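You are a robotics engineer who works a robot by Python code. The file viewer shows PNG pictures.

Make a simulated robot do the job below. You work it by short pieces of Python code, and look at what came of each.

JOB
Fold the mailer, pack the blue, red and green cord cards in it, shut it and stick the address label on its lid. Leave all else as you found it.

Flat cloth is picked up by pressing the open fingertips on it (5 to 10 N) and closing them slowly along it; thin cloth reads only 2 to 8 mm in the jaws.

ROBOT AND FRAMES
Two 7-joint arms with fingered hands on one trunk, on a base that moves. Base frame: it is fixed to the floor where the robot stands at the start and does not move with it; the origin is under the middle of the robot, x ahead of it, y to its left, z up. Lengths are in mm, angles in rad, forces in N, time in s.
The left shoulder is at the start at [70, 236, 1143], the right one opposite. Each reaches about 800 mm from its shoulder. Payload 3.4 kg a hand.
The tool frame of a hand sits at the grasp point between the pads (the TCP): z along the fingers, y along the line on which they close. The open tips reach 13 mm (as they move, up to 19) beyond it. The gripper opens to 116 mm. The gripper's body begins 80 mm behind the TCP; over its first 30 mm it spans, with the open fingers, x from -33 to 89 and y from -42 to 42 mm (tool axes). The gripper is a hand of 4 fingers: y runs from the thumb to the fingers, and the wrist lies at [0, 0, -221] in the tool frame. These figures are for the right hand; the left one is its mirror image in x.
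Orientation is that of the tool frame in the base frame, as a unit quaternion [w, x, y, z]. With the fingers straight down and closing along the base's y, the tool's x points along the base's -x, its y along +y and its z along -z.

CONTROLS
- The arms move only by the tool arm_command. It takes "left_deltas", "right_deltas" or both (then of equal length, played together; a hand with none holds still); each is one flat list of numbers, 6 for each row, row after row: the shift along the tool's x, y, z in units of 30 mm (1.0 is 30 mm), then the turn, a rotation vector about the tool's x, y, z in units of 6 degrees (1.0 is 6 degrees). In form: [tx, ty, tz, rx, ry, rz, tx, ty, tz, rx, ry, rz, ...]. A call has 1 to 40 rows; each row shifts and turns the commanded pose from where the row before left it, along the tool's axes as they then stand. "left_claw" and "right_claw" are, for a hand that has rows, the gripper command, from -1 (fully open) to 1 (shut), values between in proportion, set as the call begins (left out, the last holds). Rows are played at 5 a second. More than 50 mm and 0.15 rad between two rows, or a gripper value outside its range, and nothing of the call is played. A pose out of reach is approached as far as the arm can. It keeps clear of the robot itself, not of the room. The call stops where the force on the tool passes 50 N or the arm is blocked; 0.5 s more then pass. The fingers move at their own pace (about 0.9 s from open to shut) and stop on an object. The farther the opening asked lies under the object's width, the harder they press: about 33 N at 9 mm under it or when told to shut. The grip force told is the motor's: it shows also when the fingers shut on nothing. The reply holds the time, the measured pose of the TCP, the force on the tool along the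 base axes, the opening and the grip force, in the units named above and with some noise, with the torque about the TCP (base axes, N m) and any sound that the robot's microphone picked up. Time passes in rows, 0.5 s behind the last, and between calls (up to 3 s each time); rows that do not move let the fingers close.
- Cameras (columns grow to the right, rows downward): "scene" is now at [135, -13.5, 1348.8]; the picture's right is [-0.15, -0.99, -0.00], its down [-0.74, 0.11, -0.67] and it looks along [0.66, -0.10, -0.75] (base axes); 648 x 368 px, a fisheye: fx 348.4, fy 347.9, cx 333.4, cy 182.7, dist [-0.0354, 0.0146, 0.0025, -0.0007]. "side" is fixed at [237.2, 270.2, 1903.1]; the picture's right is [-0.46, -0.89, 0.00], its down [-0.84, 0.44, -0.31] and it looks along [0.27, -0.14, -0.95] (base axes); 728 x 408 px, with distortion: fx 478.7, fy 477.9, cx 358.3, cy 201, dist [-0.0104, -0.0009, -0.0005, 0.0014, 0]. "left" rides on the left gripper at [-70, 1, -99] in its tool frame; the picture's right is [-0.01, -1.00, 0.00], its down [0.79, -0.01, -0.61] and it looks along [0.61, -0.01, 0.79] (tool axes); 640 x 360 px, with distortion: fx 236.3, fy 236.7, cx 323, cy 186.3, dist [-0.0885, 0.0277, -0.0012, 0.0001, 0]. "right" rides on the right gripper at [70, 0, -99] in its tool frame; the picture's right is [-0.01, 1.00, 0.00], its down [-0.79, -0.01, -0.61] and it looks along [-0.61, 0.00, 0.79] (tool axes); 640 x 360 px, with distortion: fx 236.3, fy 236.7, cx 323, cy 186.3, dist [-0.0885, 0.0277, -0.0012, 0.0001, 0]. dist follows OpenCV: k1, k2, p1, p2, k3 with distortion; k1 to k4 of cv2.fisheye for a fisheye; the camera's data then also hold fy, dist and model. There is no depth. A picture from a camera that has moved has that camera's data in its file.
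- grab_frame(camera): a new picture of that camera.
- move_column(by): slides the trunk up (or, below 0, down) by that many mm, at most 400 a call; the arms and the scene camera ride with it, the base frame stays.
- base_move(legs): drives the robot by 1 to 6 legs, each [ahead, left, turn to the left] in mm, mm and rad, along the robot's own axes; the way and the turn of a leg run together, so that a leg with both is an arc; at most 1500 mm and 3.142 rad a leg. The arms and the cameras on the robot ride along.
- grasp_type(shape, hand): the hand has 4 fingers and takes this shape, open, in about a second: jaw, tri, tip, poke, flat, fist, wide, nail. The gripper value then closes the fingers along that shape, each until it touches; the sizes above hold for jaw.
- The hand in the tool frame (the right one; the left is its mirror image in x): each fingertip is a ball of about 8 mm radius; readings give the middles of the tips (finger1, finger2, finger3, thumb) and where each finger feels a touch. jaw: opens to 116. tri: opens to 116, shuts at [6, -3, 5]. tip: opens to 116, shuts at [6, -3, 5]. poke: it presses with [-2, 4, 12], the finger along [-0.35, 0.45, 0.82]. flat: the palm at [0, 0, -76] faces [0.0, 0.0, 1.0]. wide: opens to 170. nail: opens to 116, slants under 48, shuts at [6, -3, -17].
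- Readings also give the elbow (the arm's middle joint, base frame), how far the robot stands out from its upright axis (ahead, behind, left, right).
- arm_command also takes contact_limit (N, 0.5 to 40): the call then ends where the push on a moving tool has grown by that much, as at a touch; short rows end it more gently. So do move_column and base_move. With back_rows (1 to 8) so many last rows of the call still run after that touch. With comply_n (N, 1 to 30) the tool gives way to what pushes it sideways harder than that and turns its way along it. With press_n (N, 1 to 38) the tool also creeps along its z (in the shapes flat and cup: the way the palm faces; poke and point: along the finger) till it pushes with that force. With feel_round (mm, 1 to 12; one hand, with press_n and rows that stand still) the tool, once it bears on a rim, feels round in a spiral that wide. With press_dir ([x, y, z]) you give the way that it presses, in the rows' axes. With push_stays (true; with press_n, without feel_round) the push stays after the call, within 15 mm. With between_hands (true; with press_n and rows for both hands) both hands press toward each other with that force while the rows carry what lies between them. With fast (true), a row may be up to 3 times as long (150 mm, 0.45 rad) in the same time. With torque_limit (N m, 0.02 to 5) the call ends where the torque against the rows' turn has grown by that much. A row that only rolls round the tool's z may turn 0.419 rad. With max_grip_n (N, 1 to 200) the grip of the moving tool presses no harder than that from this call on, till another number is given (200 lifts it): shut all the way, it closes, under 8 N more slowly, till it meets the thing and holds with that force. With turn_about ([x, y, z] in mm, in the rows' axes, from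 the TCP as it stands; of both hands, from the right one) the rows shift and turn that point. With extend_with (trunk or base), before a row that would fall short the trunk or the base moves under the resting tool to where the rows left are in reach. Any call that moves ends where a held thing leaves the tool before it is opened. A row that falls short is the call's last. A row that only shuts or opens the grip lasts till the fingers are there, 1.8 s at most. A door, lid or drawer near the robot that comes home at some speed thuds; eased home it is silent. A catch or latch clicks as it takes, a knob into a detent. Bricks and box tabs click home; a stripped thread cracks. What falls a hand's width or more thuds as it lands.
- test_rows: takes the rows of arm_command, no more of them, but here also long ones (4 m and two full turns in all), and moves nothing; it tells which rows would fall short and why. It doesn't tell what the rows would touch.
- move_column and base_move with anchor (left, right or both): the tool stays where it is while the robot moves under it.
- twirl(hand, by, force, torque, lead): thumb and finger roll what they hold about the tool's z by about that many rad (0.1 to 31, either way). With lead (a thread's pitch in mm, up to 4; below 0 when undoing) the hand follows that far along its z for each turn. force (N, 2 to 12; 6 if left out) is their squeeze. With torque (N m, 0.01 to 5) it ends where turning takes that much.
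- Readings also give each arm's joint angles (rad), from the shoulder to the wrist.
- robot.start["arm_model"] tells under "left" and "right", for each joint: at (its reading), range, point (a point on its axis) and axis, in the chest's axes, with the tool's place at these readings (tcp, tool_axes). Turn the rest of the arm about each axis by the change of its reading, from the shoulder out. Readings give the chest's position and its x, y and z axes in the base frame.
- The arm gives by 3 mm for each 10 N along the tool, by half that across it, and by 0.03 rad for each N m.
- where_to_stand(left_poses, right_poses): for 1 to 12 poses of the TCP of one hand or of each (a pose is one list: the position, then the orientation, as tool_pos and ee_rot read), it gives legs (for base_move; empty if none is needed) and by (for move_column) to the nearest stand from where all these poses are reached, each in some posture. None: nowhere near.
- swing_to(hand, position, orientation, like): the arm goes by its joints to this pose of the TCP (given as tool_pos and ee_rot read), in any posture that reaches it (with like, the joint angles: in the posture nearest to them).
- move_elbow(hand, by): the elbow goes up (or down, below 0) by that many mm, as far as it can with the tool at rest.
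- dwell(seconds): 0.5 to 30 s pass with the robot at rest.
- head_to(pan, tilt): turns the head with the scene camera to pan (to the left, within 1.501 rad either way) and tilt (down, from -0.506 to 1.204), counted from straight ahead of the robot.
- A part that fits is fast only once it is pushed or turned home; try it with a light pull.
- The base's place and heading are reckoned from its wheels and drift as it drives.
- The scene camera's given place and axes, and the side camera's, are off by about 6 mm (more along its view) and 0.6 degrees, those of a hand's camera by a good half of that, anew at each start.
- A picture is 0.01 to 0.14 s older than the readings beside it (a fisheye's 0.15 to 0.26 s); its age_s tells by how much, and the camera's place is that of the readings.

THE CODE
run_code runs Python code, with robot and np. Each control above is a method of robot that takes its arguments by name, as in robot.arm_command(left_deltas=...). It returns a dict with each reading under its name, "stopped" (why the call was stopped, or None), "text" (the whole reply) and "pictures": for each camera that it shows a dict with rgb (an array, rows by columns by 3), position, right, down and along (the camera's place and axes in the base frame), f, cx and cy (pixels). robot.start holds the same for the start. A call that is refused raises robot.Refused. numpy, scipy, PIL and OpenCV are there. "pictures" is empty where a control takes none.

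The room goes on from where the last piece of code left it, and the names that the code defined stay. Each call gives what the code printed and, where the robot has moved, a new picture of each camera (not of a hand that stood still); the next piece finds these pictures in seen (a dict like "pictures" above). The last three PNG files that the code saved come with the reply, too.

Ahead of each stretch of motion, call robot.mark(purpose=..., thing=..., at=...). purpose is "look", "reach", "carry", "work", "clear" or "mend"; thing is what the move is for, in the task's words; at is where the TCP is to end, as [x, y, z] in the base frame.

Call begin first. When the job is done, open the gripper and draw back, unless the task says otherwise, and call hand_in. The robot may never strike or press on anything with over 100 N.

Request:
begin()

```text
The code runs in /workdir/runs/start0.
time_s: 0.0
left_tool_pos: [408.3, 56.4, 967.5]
left_ee_rot: [-0.001, -0.001, 1.0, 0.001]
left_wrist_force: [0.1, 0.1, 0.8]
left_torque: [0.0, 0.0, 0.02]
left_width: 116.0
left_finger_force: 0.1
left_shape: jaw
left_fingertips: [[-19.2, 66.7, 5.1], [19.3, 65.8, 4.9], [19.4, -65.4, 5.0], [-19.6, -66.1, 5.1]]
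left_joint angles: [1.339, 0.463, -1.182, 1.904, -1.684, 1.902, -0.188]
left_elbow: [321.9, 335.4, 1094.7]
right_tool_pos: [364.3, -322.8, 1035.8]
right_ee_rot: [0.0, 0.0, 1.0, 0.0]
right_wrist_force: [0.0, 0.2, 0.5]
right_torque: [0.0, 0.03, -0.01]
right_width: 115.8
right_finger_force: 0.1
right_shape: jaw
right_fingertips: [[19.0, 66.2, 5.3], [-18.8, 65.9, 5.1], [-19.5, -66.1, 5.5], [19.1, -66.3, 4.9]]
right_joint angles: [1.066, 1.335, -0.627, 2.154, -1.412, 2.007, 2.37]
right_elbow: [152.6, -496.8, 1124.4]
trunk travel left (down, up): [-650.0, 290.0]
robot x, y, heading: [0.6, 3.5, 0.001]
stands out: [502.0, 263.0, 400.0, 571.0]
chest position: [2.7, -1.9, 1143.7]
chest axes: [[1.0, 0.0, -0.0024], [0.0, 1.0, 0.001], [0.0024, -0.001, 1.0]]
head pan, tilt: [-0.148, 0.84]
at 0 s; pictures: scene, right, left, side
```

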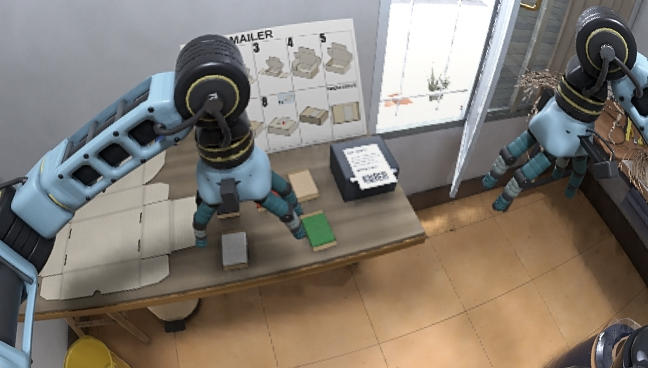

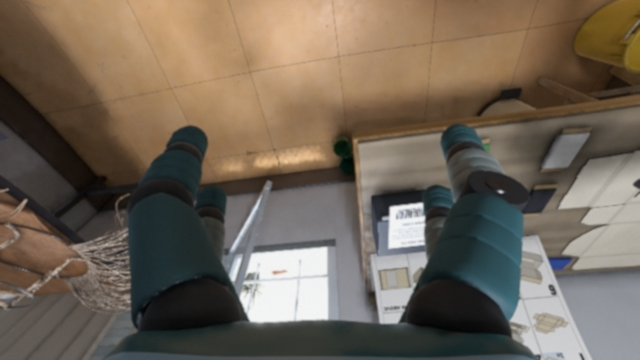

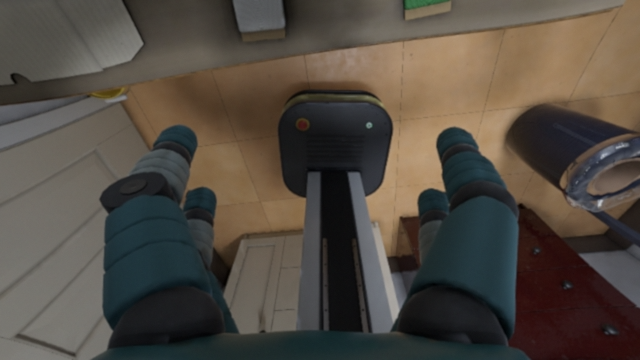

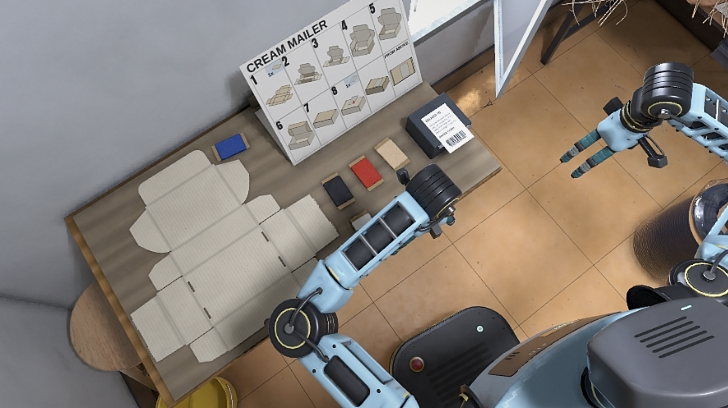

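```python
import cv2, os, json
from PIL import Image
print(os.getcwd())
print(robot.start.keys())
P=robot.start['pictures']
for k,v in P.items():
    print(k,{a:(b if a!='rgb' else b.shape) for a,b in v.items()})
print(robot.start['arm_model'])
def up(img,box,s,name):
    x0,y0,x1,y1=box
    im=Image.fromarray(img[y0:y1,x0:x1]).resize(((x1-x0)*s,(y1-y0)*s),Image.LANCZOS)
    im.save(name)
up(P['side']['rgb'],(230,0,440,175),6,'a.png')
up(P['side']['rgb'],(60,120,400,408),4,'b.png')
up(P['scene']['rgb'],(170,10,420,220),5,'c.png')
```

```text
/workdir/runs/start0
dict_keys(['stopped', 'text', 'time_s', 'left_tool_pos', 'left_ee_rot', 'left_wrist_force', 'left_torque', 'left_width', 'left_finger_force', 'left_shape', 'left_fingertips', 'left_joint angles', 'left_elbow', 'right_tool_pos', 'right_ee_rot', 'right_wrist_force', 'right_torque', 'right_width', 'right_finger_force', 'right_shape', 'right_fingertips', 'right_joint angles', 'right_elbow', 'trunk travel left (down, up)', 'robot x, y, heading', 'stands out', 'chest position', 'chest axes', 'head pan, tilt', 'pictures', 'arm_model'])
scene {'position': array([ 135. ,  -13.5, 1348.8]), 'right': array([-1.472e-01, -9.891e-01, -6.000e-04]), 'down': array([-0.7383,  0.1103, -0.6654]), 'along': array([ 0.6582, -0.0975, -0.7465]), 'f': 348.4, 'cx': 333.4, 'cy': 182.7, 'fy': 347.9, 'dist': array([-0.0354,  0.0146,  0.0025, -0.0007]), 'model': 'fisheye', 'age_s': 0.239, 'rgb': (368, 648, 3)}
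right {'position': array([ 294.5, -323.1, 1134.8]), 'right': array([0.0091, 1.    , 0.0013]), 'down': array([ 0.7968, -0.008 ,  0.6042]), 'along': array([ 0.6042, -0.0045, -0.7969]), 'f': 236.3, 'cx': 323.0, 'cy': 186.3, 'fy': 236.7, 'dist': array([-0.0885,  0.0277, -0.0012,  0.0001,  0.    ]), 'model': 'radial', 'age_s': 0.095, 'rgb': (360, 640, 3)}
left {'position': array([ 476.4,   56.8, 1067.9]), 'right': array([ 1.080e-02, -9.999e-01, -7.000e-04]), 'down': array([-0.7948, -0.0091,  0.6068]), 'along': array([-0.6068, -0.006 , -0.7948]), 'f': 236.3, 'cx': 323.0, 'cy': 186.3, 'fy': 236.7, 'dist': array([-0.0885,  0.0277, -0.0012,  0.0001,  0.    ]), 'model': 'radial', 'age_s': 0.097, 'rgb': (360, 640, 3)}
side {'position': array([ 237.2,  270.2, 1903.1]), 'right': array([-0.4628, -0.8865,  0.    ]), 'down': array([-0.8429,  0.44  , -0.3097]), 'along': array([ 0.2746, -0.1433, -0.9508]), 'f': 478.7, 'cx': 358.3, 'cy': 201.0, 'fy': 477.9, 'dist': array([-0.0104, -0.0009, -0.0005,  0.0014,  0.    ]), 'model': 'radial', 'age_s': 0.096, 'rgb': (408, 728, 3)}
{'left': {'at': [1.33797, 0.46304, -1.18194, 1.90468, -1.68477, 1.90311, -0.1885], 'range': [[-1.15192, 2.96706], [-0.40143, 2.56563], [-2.56563, 2.56563], [0.03491, 2.51327], [-2.86234, 2.86234], [-2.00713, 2.00713], [-3.00197, 3.00197]], 'point': [[67.2, 170.3, 0.1], [67.2, 237.2, 0.0], [138.7, 273.9, -16.8], [319.5, 335.6, -48.1], [364.8, 249.8, -19.2], [401.3, 58.2, 48.3], [401.5, 58.2, -6.7]], 'axis': [[0.0, -1.0, 0.001], [0.2284, 0.001, 0.9736], [-0.871, -0.4465, 0.2048], [-0.0464, -0.3402, -0.9392], [-0.1766, 0.9282, -0.3275], [0.9821, 0.1883, 0.0042], [-0.0044, 0.0006, 1.0]], 'slides': [False, False, False, False, False, False, False], 'tcp': [402.2, 58.1, -173.1], 'tool_axes': [[-1.0, -0.0009, -0.0044], [-0.0009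, 1.0, -0.0006], [0.0044, -0.0006, -1.0]]}, 'right': {'at': [1.06657, 1.33483, -0.6271, 2.15356, -1.41215, 2.00783, 2.36998], 'range': [[-1.15192, 2.96706], [-0.40143, 2.56563], [-2.56563, 2.56563], [0.03491, 2.51327], [-2.86234, 2.86234], [-2.00713, 2.00713], [-3.00197, 3.00197]], 'point': [[67.2, -168.0, 0.4], [67.2, -234.9, 0.5], [84.0, -314.7, -8.7], [148.8, -497.0, -17.5], [228.9, -454.9, 28.0], [359.0, -320.8, 115.7], [359.2, -320.8, 60.7]], 'axis': [[0.0, -1.0, 0.001], [-0.481, -0.0009, -0.8767], [0.205, -0.9724, -0.1115], [-0.4081, -0.1884, 0.8933], [0.63, 0.65, 0.4249], [-0.7169, 0.6972, -0.0036], [0.0039, -0.0012, -1.0]], 'slides': [False, False, False, False, False, False, False], 'tcp': [359.8, -321.0, -105.8], 'tool_axes': [[-1.0, -0.0002, -0.0039], [-0.0002, 1.0, -0.0012], [0.0039, -0.0012, -1.0]]}}
at 0 s; pictures: a.png, b.png, c.png
```

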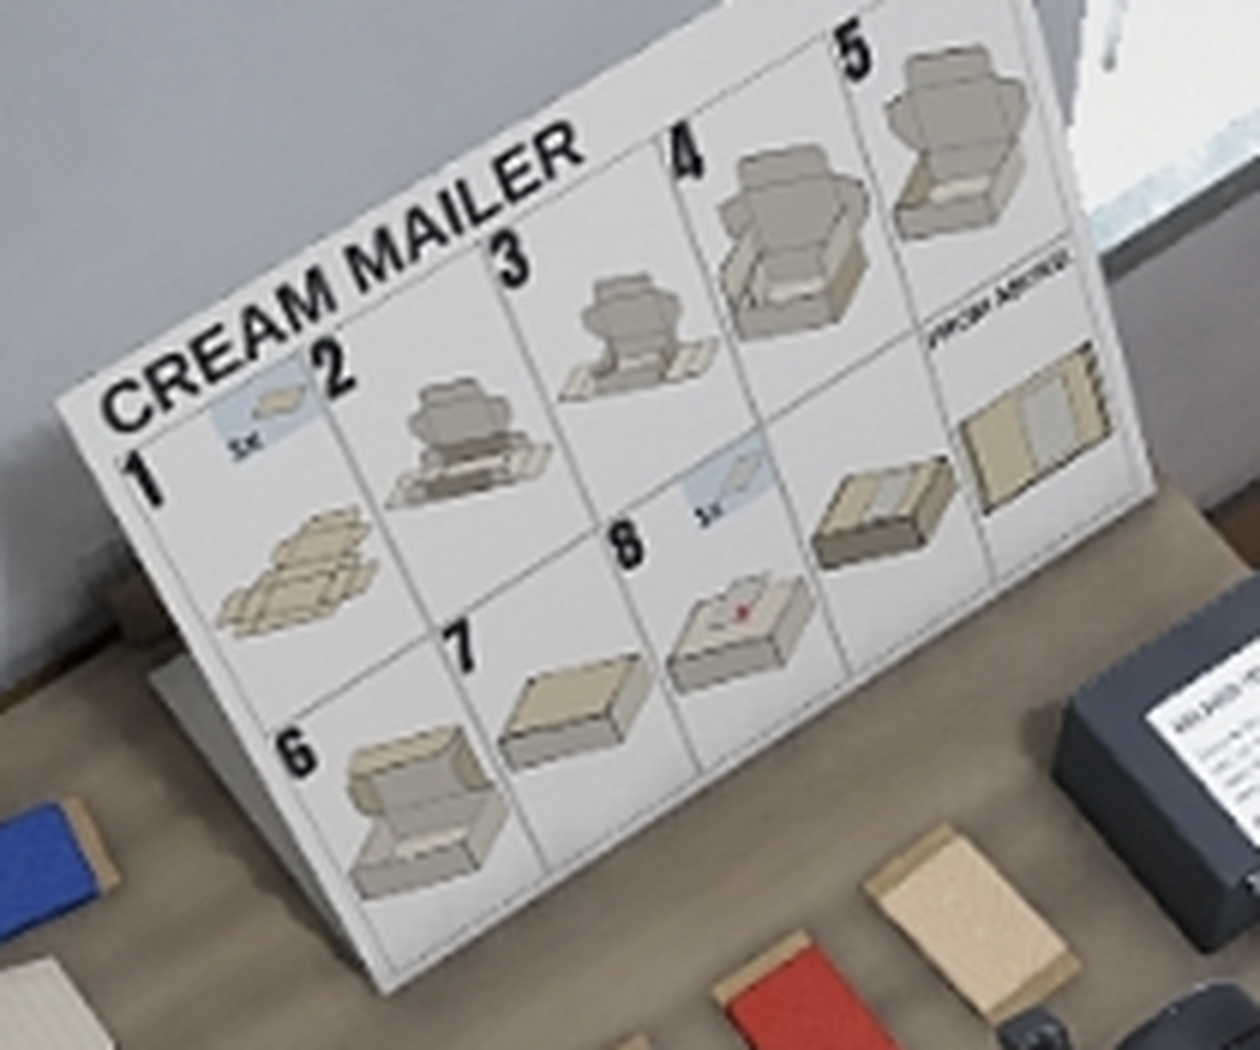

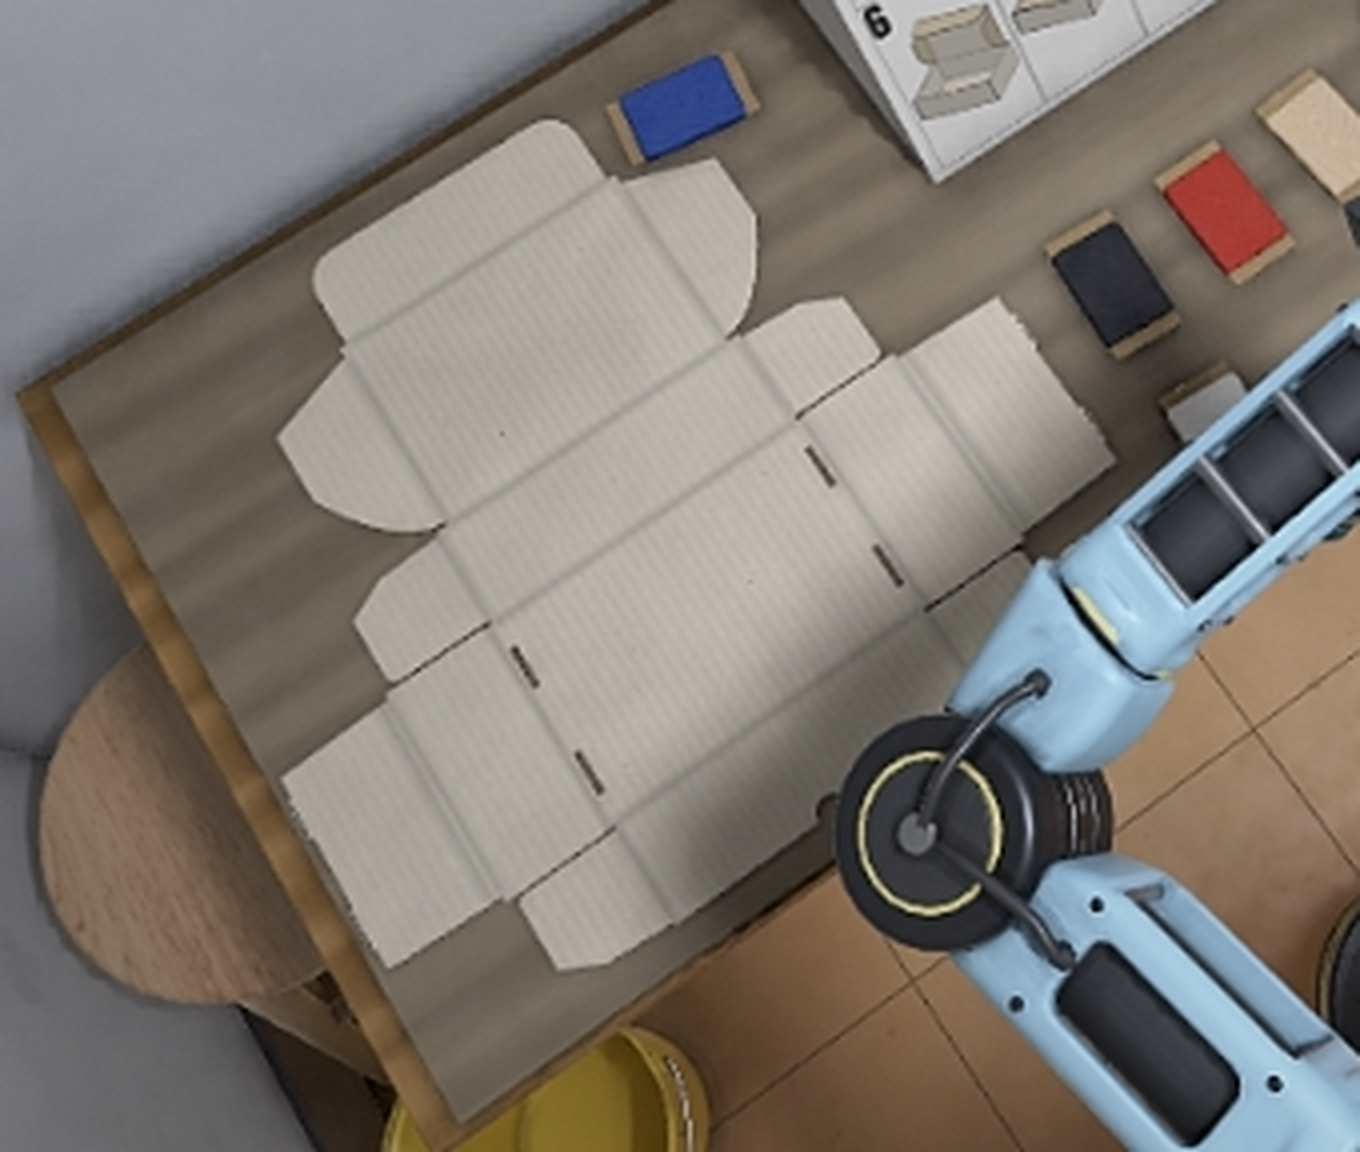

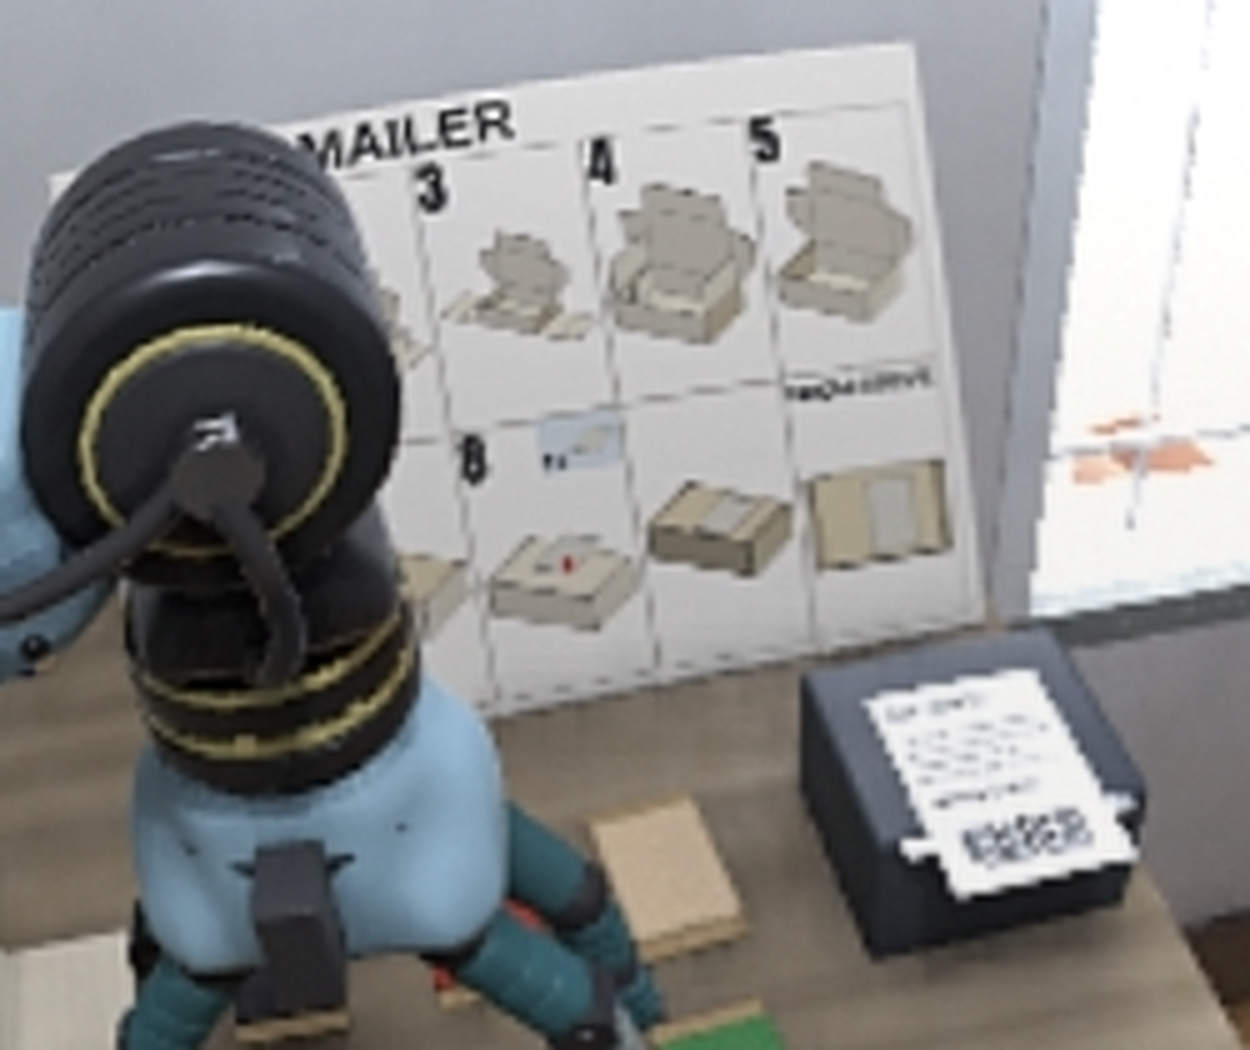

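```python
from scipy.spatial.transform import Rotation as Rot
from scipy.optimize import least_squares
np.set_printoptions(precision=1,suppress=True,linewidth=160)
def KK(c): return np.array([[c['f'],0,c['cx']],[0,c['fy'],c['cy']],[0,0,1.]])
def RC(c):
    R=np.array([c['right'],c['down'],c['along']],float)
    u,s,vt=np.linalg.svd(R); return u@vt
def ray(c,uv):
    uv=np.array(uv,float).reshape(-1,1,2)
    if c.get('model')=='fisheye': n=cv2.fisheye.undistortPoints(uv,KK(c),np.array(c['dist'],float))
    else: n=cv2.undistortPointsIter(uv,KK(c),np.array(c['dist'],float),None,None,(3,50,1e-9))
    n=n.reshape(-1,2); d=np.c_[n,np.ones(len(n))]@RC(c)
    return d/np.linalg.norm(d,axis=1)[:,None]
def proj(c,X):
    X=np.array(X,float).reshape(-1,3); Y=(X-c['position'])@RC(c).T
    if c.get('model')=='fisheye':
        r=np.hypot(Y[:,0],Y[:,1]); th=np.arctan2(r,Y[:,2]); k=c['dist']
        td=th*(1+k[0]*th**2+k[1]*th**4+k[2]*th**6+k[3]*th**8)
        return np.c_[c['f']*td*Y[:,0]/r+c['cx'],c['fy']*td*Y[:,1]/r+c['cy']]
    p,_=cv2.projectPoints(Y.reshape(-1,1,3),np.zeros(3),np.zeros(3),KK(c),np.array(c['dist'],float))
    return p.reshape(-1,2)
def onz(c,uv,z):
    d=ray(c,uv); t=(z-c['position'][2])/d[:,2]
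    return c['position']+d*t[:,None]
def tri(obs):
    A=np.zeros((3,3)); b=np.zeros(3)
    for c,uv in obs:
        d=ray(c,uv)[0]; M=np.eye(3)-np.outer(d,d); A+=M; b+=M@c['position']
    X=np.linalg.solve(A,b)
    return X,[float(np.linalg.norm(np.cross(X-c['position'],ray(c,uv)[0]))) for c,uv in obs]
def grab(cam,n=4):
    ims=[];
    for i in range(n):
        r=robot.grab_frame(camera=cam); c=dict(r['pictures'][cam]); ims.append(c['rgb'].astype(float))
    c['rgb']=np.clip(np.mean(ims,0)+.5,0,255).astype(np.uint8); return c
def crop(c,box,s,name,grid=10,pts=None,lines=None,gain=None):
    x0,y0,x1,y1=box
    img=c['rgb']
    if gain: img=np.clip((img.astype(float)-gain[0])*gain[1],0,255).astype(np.uint8)
    im=np.array(Image.fromarray(img[y0:y1,x0:x1]).resize(((x1-x0)*s,(y1-y0)*s),Image.BICUBIC)).copy()
    f=lambda p:(int(round((p[0]-x0+.5)*s)),int(round((p[1]-y0+.5)*s)))
    if grid:
        for x in range((x0//grid+1)*grid,x1,grid):
            cv2.line(im,(f((x,0))[0],0),(f((x,0))[0],8),(255,255,0),1)
            if (x//grid)%2==0: cv2.putText(im,str(x),(f((x,0))[0]-14,22),0,.45,(255,255,0),1)
        for y in range((y0//grid+1)*grid,y1,grid):
            cv2.line(im,(0,f((0,y))[1]),(8,f((0,y))[1]),(255,255,0),1)
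            if (y//grid)%2==0: cv2.putText(im,str(y),(10,f((0,y))[1]+5),0,.45,(255,255,0),1)
    if pts is not None:
        for p in proj(c,pts): cv2.circle(im,f(p),3,(255,0,0),-1)
    if lines is not None:
        for L in lines:
            L=np.array(L,float); Q=np.vstack([np.linspace(L[i],L[i+1],8) for i in range(len(L)-1)])
            cv2.polylines(im,[np.array([f(p) for p in proj(c,Q)])],False,(255,0,0),1)
    if name: Image.fromarray(im).save(name)
    return im
def ortho(c,z,xr,yr,s,name,grid=50,gain=None):
    xs=np.arange(xr[1],xr[0],-1/s); ys=np.arange(yr[1],yr[0],-1/s)
    X,Y=np.meshgrid(xs,ys,indexing='ij')
    uv=proj(c,np.c_[X.ravel(),Y.ravel(),np.full(X.size,z)]).reshape(X.shape+(2,)).astype(np.float32)
    im=cv2.remap(c['rgb'],uv[...,0],uv[...,1],cv2.INTER_CUBIC)
    if gain: im=np.clip((im.astype(float)-gain[0])*gain[1],0,255).astype(np.uint8)
    if grid:
        for x in range(int(np.ceil(xr[0]/grid))*grid,int(xr[1]),grid):
            r=int((xr[1]-x)*s); cv2.putText(im,str(x),(2,r+4),0,.45,(255,255,0),1)
            for y in range(int(np.ceil(yr[0]/grid))*grid,int(yr[1]),grid):
                cv2.drawMarker(im,(int((yr[1]-y)*s),r),(255,0,0),cv2.MARKER_CROSS,5,1)
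        for y in range(int(np.ceil(yr[0]/grid))*grid,int(yr[1]),grid):
            cv2.putText(im,str(y),(int((yr[1]-y)*s)-14,14),0,.45,(255,255,0),1)
    if name: Image.fromarray(im).save(name)
    return im
S0={k:grab(k,6) for k in ['scene','side','left','right']}
crop(S0['scene'],(0,130,220,340),6,'a.png')
crop(S0['scene'],(210,120,440,290),6,'b.png')
crop(S0['side'],(310,80,520,240),6,'c.png')
```

```text
at 0 s; pictures: a.png, b.png, c.png
```

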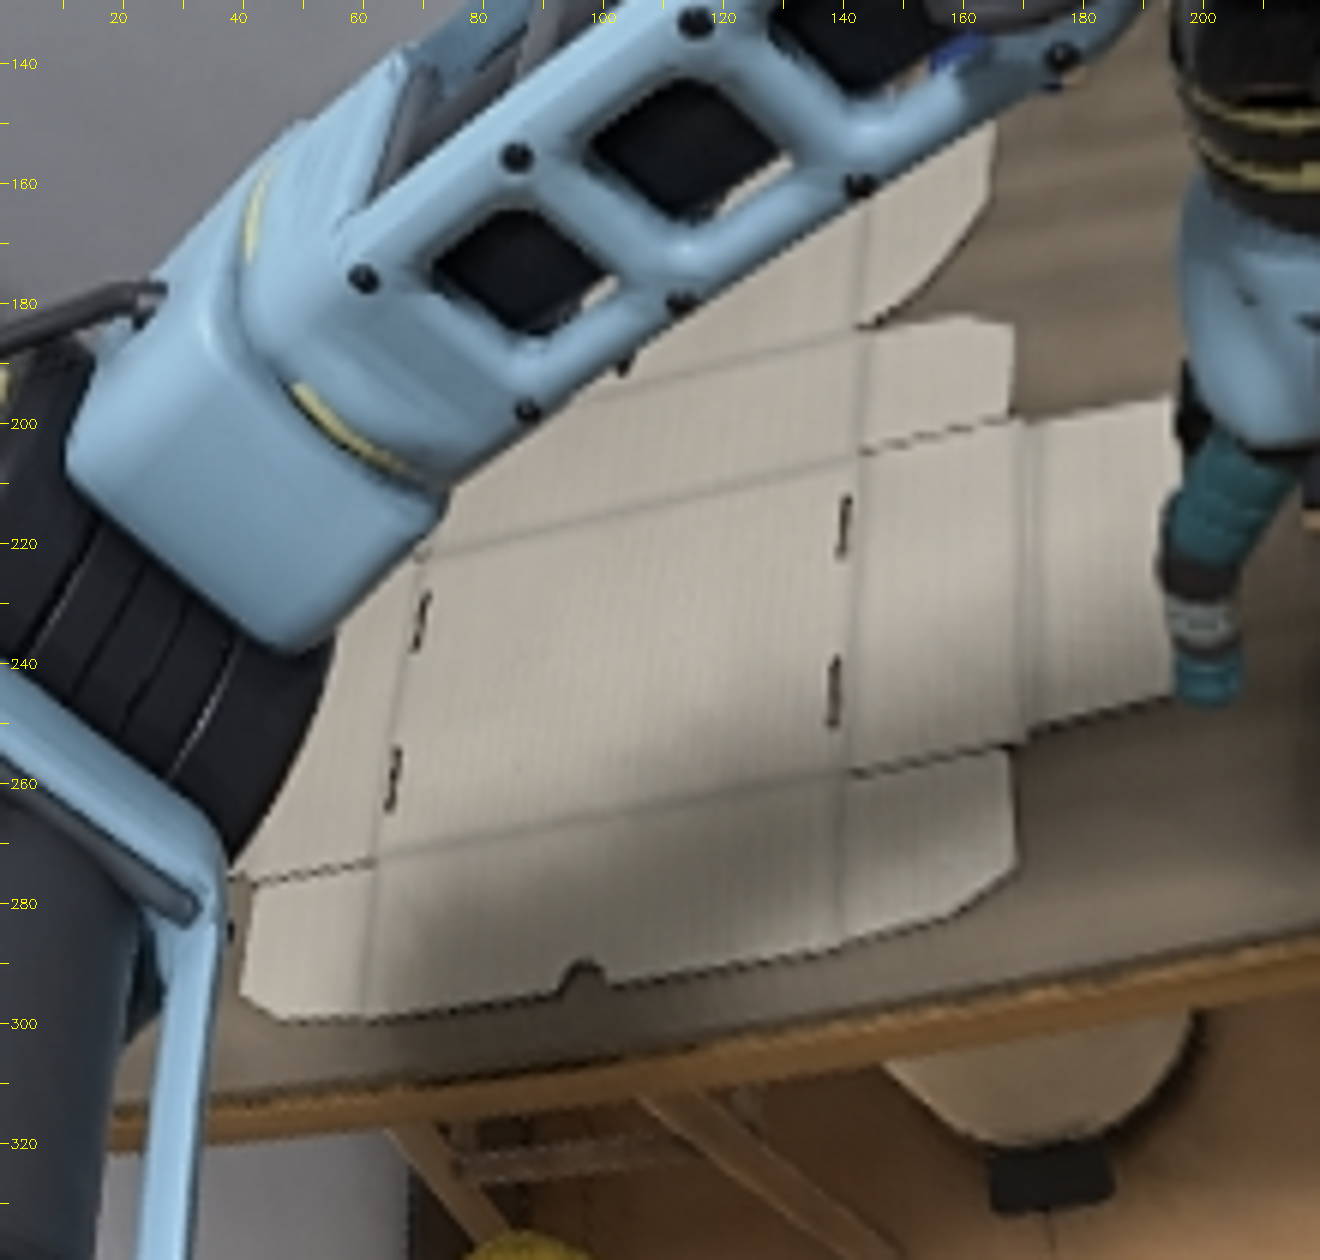

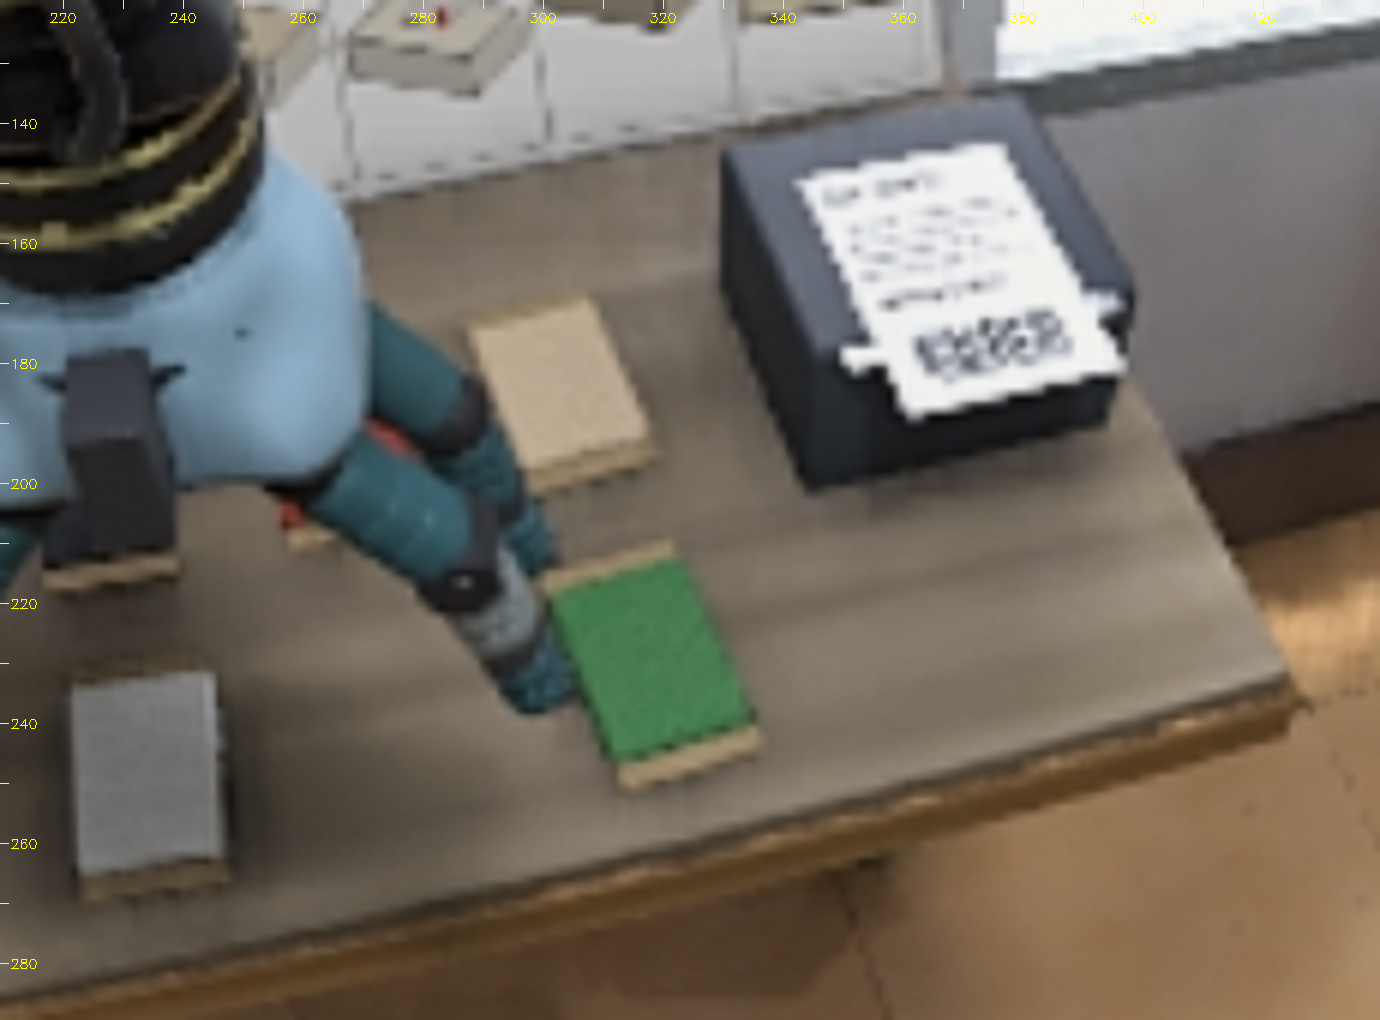

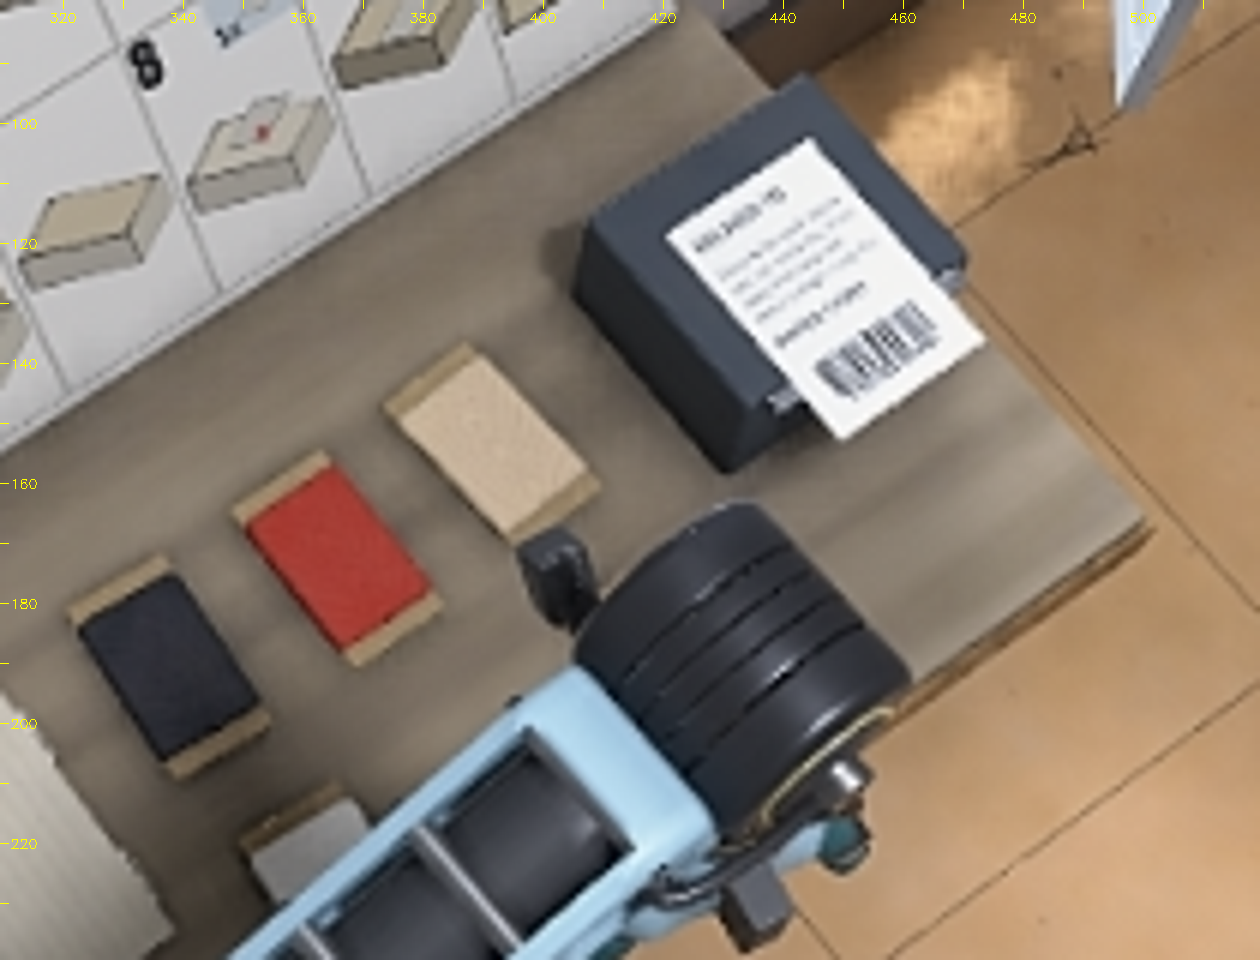

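```python
sc,sd=S0['scene'],S0['side']
f_sc=lambda x,y:(x/6-.5,130+y/6-.5)
f_sd=lambda x,y:(60+x/4-.5,120+y/4-.5)
pairs={'slotRB':((843,526),(820,466)),'slotRF':((835,692),(888,565)),'slotLB':((420,622),(524,667)),'slotLF':((393,778),(589,773)),
'cRB':((861,455),(797,417)),'cRF':((848,776),(925,610)),'cLF':((376,861),(614,829)),'earLF':((241,993),(558,968)),'earRB':((1012,325),(841,298)),'lidR':((858,328),(728,338))}
for k,(a,b) in pairs.items(): print(k,*tri([(sc,f_sc(*a)),(sd,f_sd(*b))]))
g_sc=lambda x,y:(210+x/6-.5,120+y/6-.5)
g_sd=lambda x,y:(310+x/6-.5,80+y/6-.5)
pairs={'lab_fl':((908,419),(842,440)),'lab_fr':((1126,369),(986,341)),'lab_bl':((797,181),(665,236)),'lab_br':((1001,143),(809,139)),'tabcorner':((1290,680),(1145,520)),'pr_bl_top':((723,147),(587,221)),'pr_fl_bot':((808,492),(728,474)),'pr_br_top':((1017,92),(803,74)),'beige_bl':((467,320),(384,405)),'beige_br':((588,295),(468,343))}
for k,(a,b) in pairs.items(): print(k,*tri([(sc,g_sc(*a)),(sd,g_sd(*b))]))
crop(S0['left'],(0,0,330,130),4,'c.png')
crop(S0['right'],(340,90,640,300),4,'b.png')
```

```text
slotRB [578.3 342.  805.6] [1.4256449747822706, 1.425644974782217]
slotRF [506.3 331.  805.2] [1.1048566362483192, 1.104856636248429]
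slotLB [548.2 539.7 808. ] [0.8680418657835142, 0.8680418657834296]
slotLF [476.4 528.5 808.7] [0.1747472595417204, 0.17474725954187756]
cRB [612.3 342.1 804.3] [1.5926827854364738, 1.592682785436512]
cRF [474.4 322.7 800.7] [0.153236276854104, 0.15323627685423552]
cLF [442.3 528.1 806.5] [0.12483246899330892, 0.12483246899319675]
earLF [387.4 583.4 807.3] [0.48643166144064043, 0.4864316614406119]
earRB [669.  287.8 804.3] [1.213128651760829, 1.2131286517608477]
lidR [676.9 358.6 805.2] [1.0878056819304052, 1.0878056819303723]
lab_fl [ 541.8 -128.7  863.7] [4.52142837756279, 4.521428377562826]
lab_fr [ 553.5 -202.7  861.2] [4.377552263567387, 4.377552263567326]
lab_bl [ 651.7 -111.9  864.4] [3.9666251049834456, 3.9666251049834305]
lab_br [ 664.7 -187.5  860.6] [3.944841829297199, 3.9448418292972507]
tabcorner [ 474.9 -250.8  787. ] [5.446434775796736, 5.446434775796742]
pr_bl_top [672.6 -88.6 863.9] [3.044841348461053, 3.0448413484611994]
pr_fl_bot [ 569.1 -103.7  799.2] [4.790532512626476, 4.790532512626447]
pr_br_top [ 692.1 -200.6  860. ] [4.349289549311772, 4.34928954931179]
beige_bl [662.3   7.3 802.5] [3.08907499582872, 3.0890749958287347]
beige_br [672.7 -38.2 798. ] [3.5965303455070132, 3.596530345507044]
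at 0 s; pictures: c.png, b.png
```

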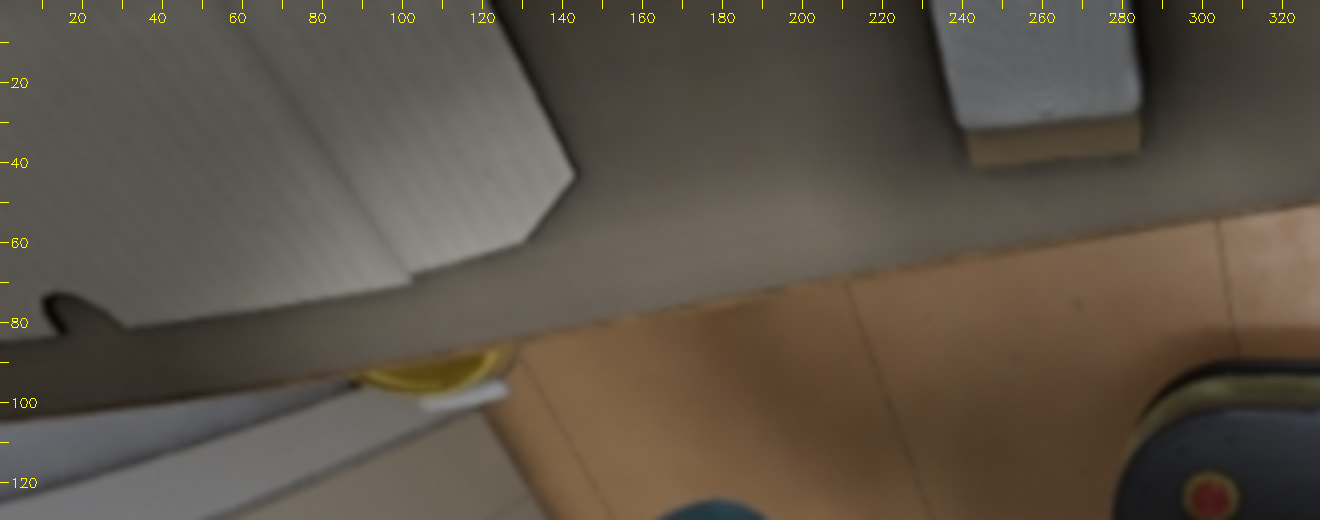

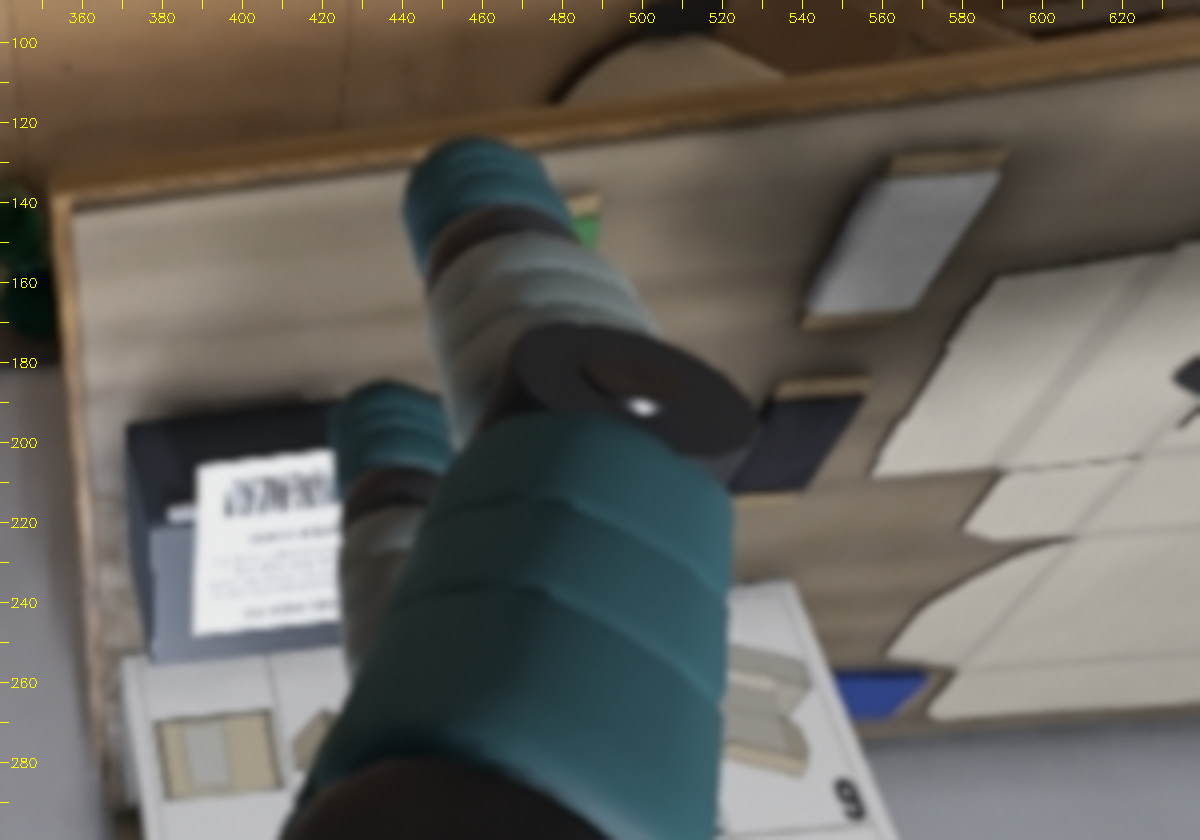

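```python
f_l=lambda x,y:(x/4-.5,y/4-.5)
f_r=lambda x,y:(340+x/4-.5,90+y/4-.5)
# name: (plane group, {cam:uv})
obs={
'slotRB':('b',{'scene':f_sc(843,526),'side':f_sd(820,466)}),
'slotRF':('b',{'scene':f_sc(835,692),'side':f_sd(888,565)}),
'slotLB':('b',{'scene':f_sc(420,622),'side':f_sd(524,667)}),
'slotLF':('b',{'scene':f_sc(393,778),'side':f_sd(589,773)}),
'cRB':('b',{'scene':f_sc(861,455),'side':f_sd(797,417),'right':f_r(1140,457)}),
'cRF':('b',{'scene':f_sc(848,776),'side':f_sd(925,610)}),
'cLF':('b',{'scene':f_sc(376,861),'side':f_sd(614,829)}),
'earLF':('b',{'scene':f_sc(241,993),'side':f_sd(558,968)}),
'earRB':('b',{'scene':f_sc(1012,325),'side':f_sd(841,298),'right':f_r(965,527)}),
'fwR':('b',{'scene':f_sc(840,946),'left':f_l(412,278)}),
'earRF1':('b',{'scene':f_sc(955,914),'left':f_l(527,240)}),
'earRF2':('b',{'scene':f_sc(1017,862),'left':f_l(576,175)}),
'inRF':('b',{'side':f_sd(1115,460),'right':f_r(996,280)}),
'inRB':('b',{'side':f_sd(998,297),'right':f_r(872,477)}),
'wingR':('b',{'side':f_sd(717,158),'right':f_r(886,654)}),
'grey1':(None,{'scene':g_sc(82,900),'left':f_l(972,166),'right':f_r(1008,150)}),
'grey2':(None,{'scene':g_sc(232,883),'left':f_l(1140,153),'right':f_r(892,157)}),
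'lab_fl':('l',{'scene':g_sc(908,419),'side':g_sd(842,440)}),
'lab_fr':('l',{'scene':g_sc(1126,369),'side':g_sd(986,341),'right':f_r(197,465)}),
'lab_bl':('l',{'scene':g_sc(797,181),'side':g_sd(665,236)}),
'lab_br':('l',{'scene':g_sc(1001,143),'side':g_sd(809,139),'right':f_r(193,635)}),
'pr_bl':(None,{'scene':g_sc(723,147),'side':g_sd(587,221)}),
'pr_br':(None,{'scene':g_sc(1017,92),'side':g_sd(803,74),'right':f_r(153,662)}),
}
def adj(c,d):
    c=dict(c); R=RC(c)@Rot.from_rotvec(d[3:]).as_matrix().T
    c['right'],c['down'],c['along']=R; c['position']=np.array(c['position'])+d[:3]; return c
cams=['scene','side','left','right']; names=list(obs)
X0=np.array([tri([(S0[k],uv) for k,uv in obs[n][1].items()])[0] for n in names])
sig={'scene':(4,.006),'side':(5,.006),'left':(2,.004),'right':(2,.004)}
def res(p):
    D=p[:24].reshape(4,6); zb,zl=p[24:26]; X=p[26:].reshape(-1,3); r=[]
    C={k:adj(S0[k],D[i]) for i,k in enumerate(cams)}
    for i,k in enumerate(cams): r+=list(D[i,:3]/sig[k][0])+list(D[i,3:]/sig[k][1])
    for n,x in zip(names,X):
        for k,uv in obs[n][1].items(): r+=list((proj(C[k],x)[0]-uv)/.5)
        if obs[n][0]=='b': r.append((x[2]-zb)/.3)
        if obs[n][0]=='l': r.append((x[2]-zl)/.5)
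    return np.array(r)
s=least_squares(res,np.r_[np.zeros(24),805,862,X0.ravel()],x_scale='jac')
D0=s.x[:24].reshape(4,6); print(s.cost,s.x[24:26]); print(D0[:,:3],np.degrees(D0[:,3:]).round(2).tolist())
for n,x in zip(names,s.x[26:].reshape(-1,3)): print(n,x)
cov=np.linalg.inv(s.jac.T@s.jac); print(np.sqrt(np.diag(cov))[24:32])
C0={k:adj(S0[k],D0[i]) for i,k in enumerate(cams)}
zb=s.x[24]
ortho(C0['side'],zb,(330,950),(100,750),2,'a.png')
ortho(C0['side'],zb,(330,950),(-300,400),2,'b.png');
```

```text
15.121825710620556 [766.3 834.2]
[[ 1.4  1.  -5.5]
 [ 1.3  3.1  4.3]
 [-0.3 -1.3 -0. ]
 [-0.2  0.6  0.7]] [[-0.56, 0.33, -0.04], [0.4, -0.16, 0.02], [-0.09, 0.03, 0.11], [0.08, -0.12, -0.0]]
slotRB [597.7 355.5 766.3]
slotRF [522.5 344.  766.3]
slotLB [567.1 562.8 766.3]
slotLF [492.3 551.7 766.3]
cRB [633.  355.3 766.3]
cRF [487.5 334.1 766.2]
cLF [455.8 550.3 766.3]
earLF [398.6 608.4 766.3]
earRB [691.1 298.5 766.3]
fwR [421.9 325.  766.2]
earRF1 [432.3 283.1 766.3]
earRF2 [449.1 260.7 766.3]
inRF [517.3 192.5 766.2]
inRB [646.2 210.9 766.3]
wingR [816.1 330.5 766.3]
grey1 [449.3 144.5 770.1]
grey2 [452.4  97.2 767.9]
lab_fl [ 556.8 -134.3  834.2]
lab_fr [ 567.6 -210.4  834.1]
lab_bl [ 671.  -117.1  834.3]
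lab_br [ 682.3 -194.   834.3]
pr_bl [692.  -92.8 834.6]
pr_br [ 712.3 -209.   830.1]
[3.  3.  2.6 3.1 3.  2.3 3.  3. ]
at 0 s; pictures: a.png, b.png
```

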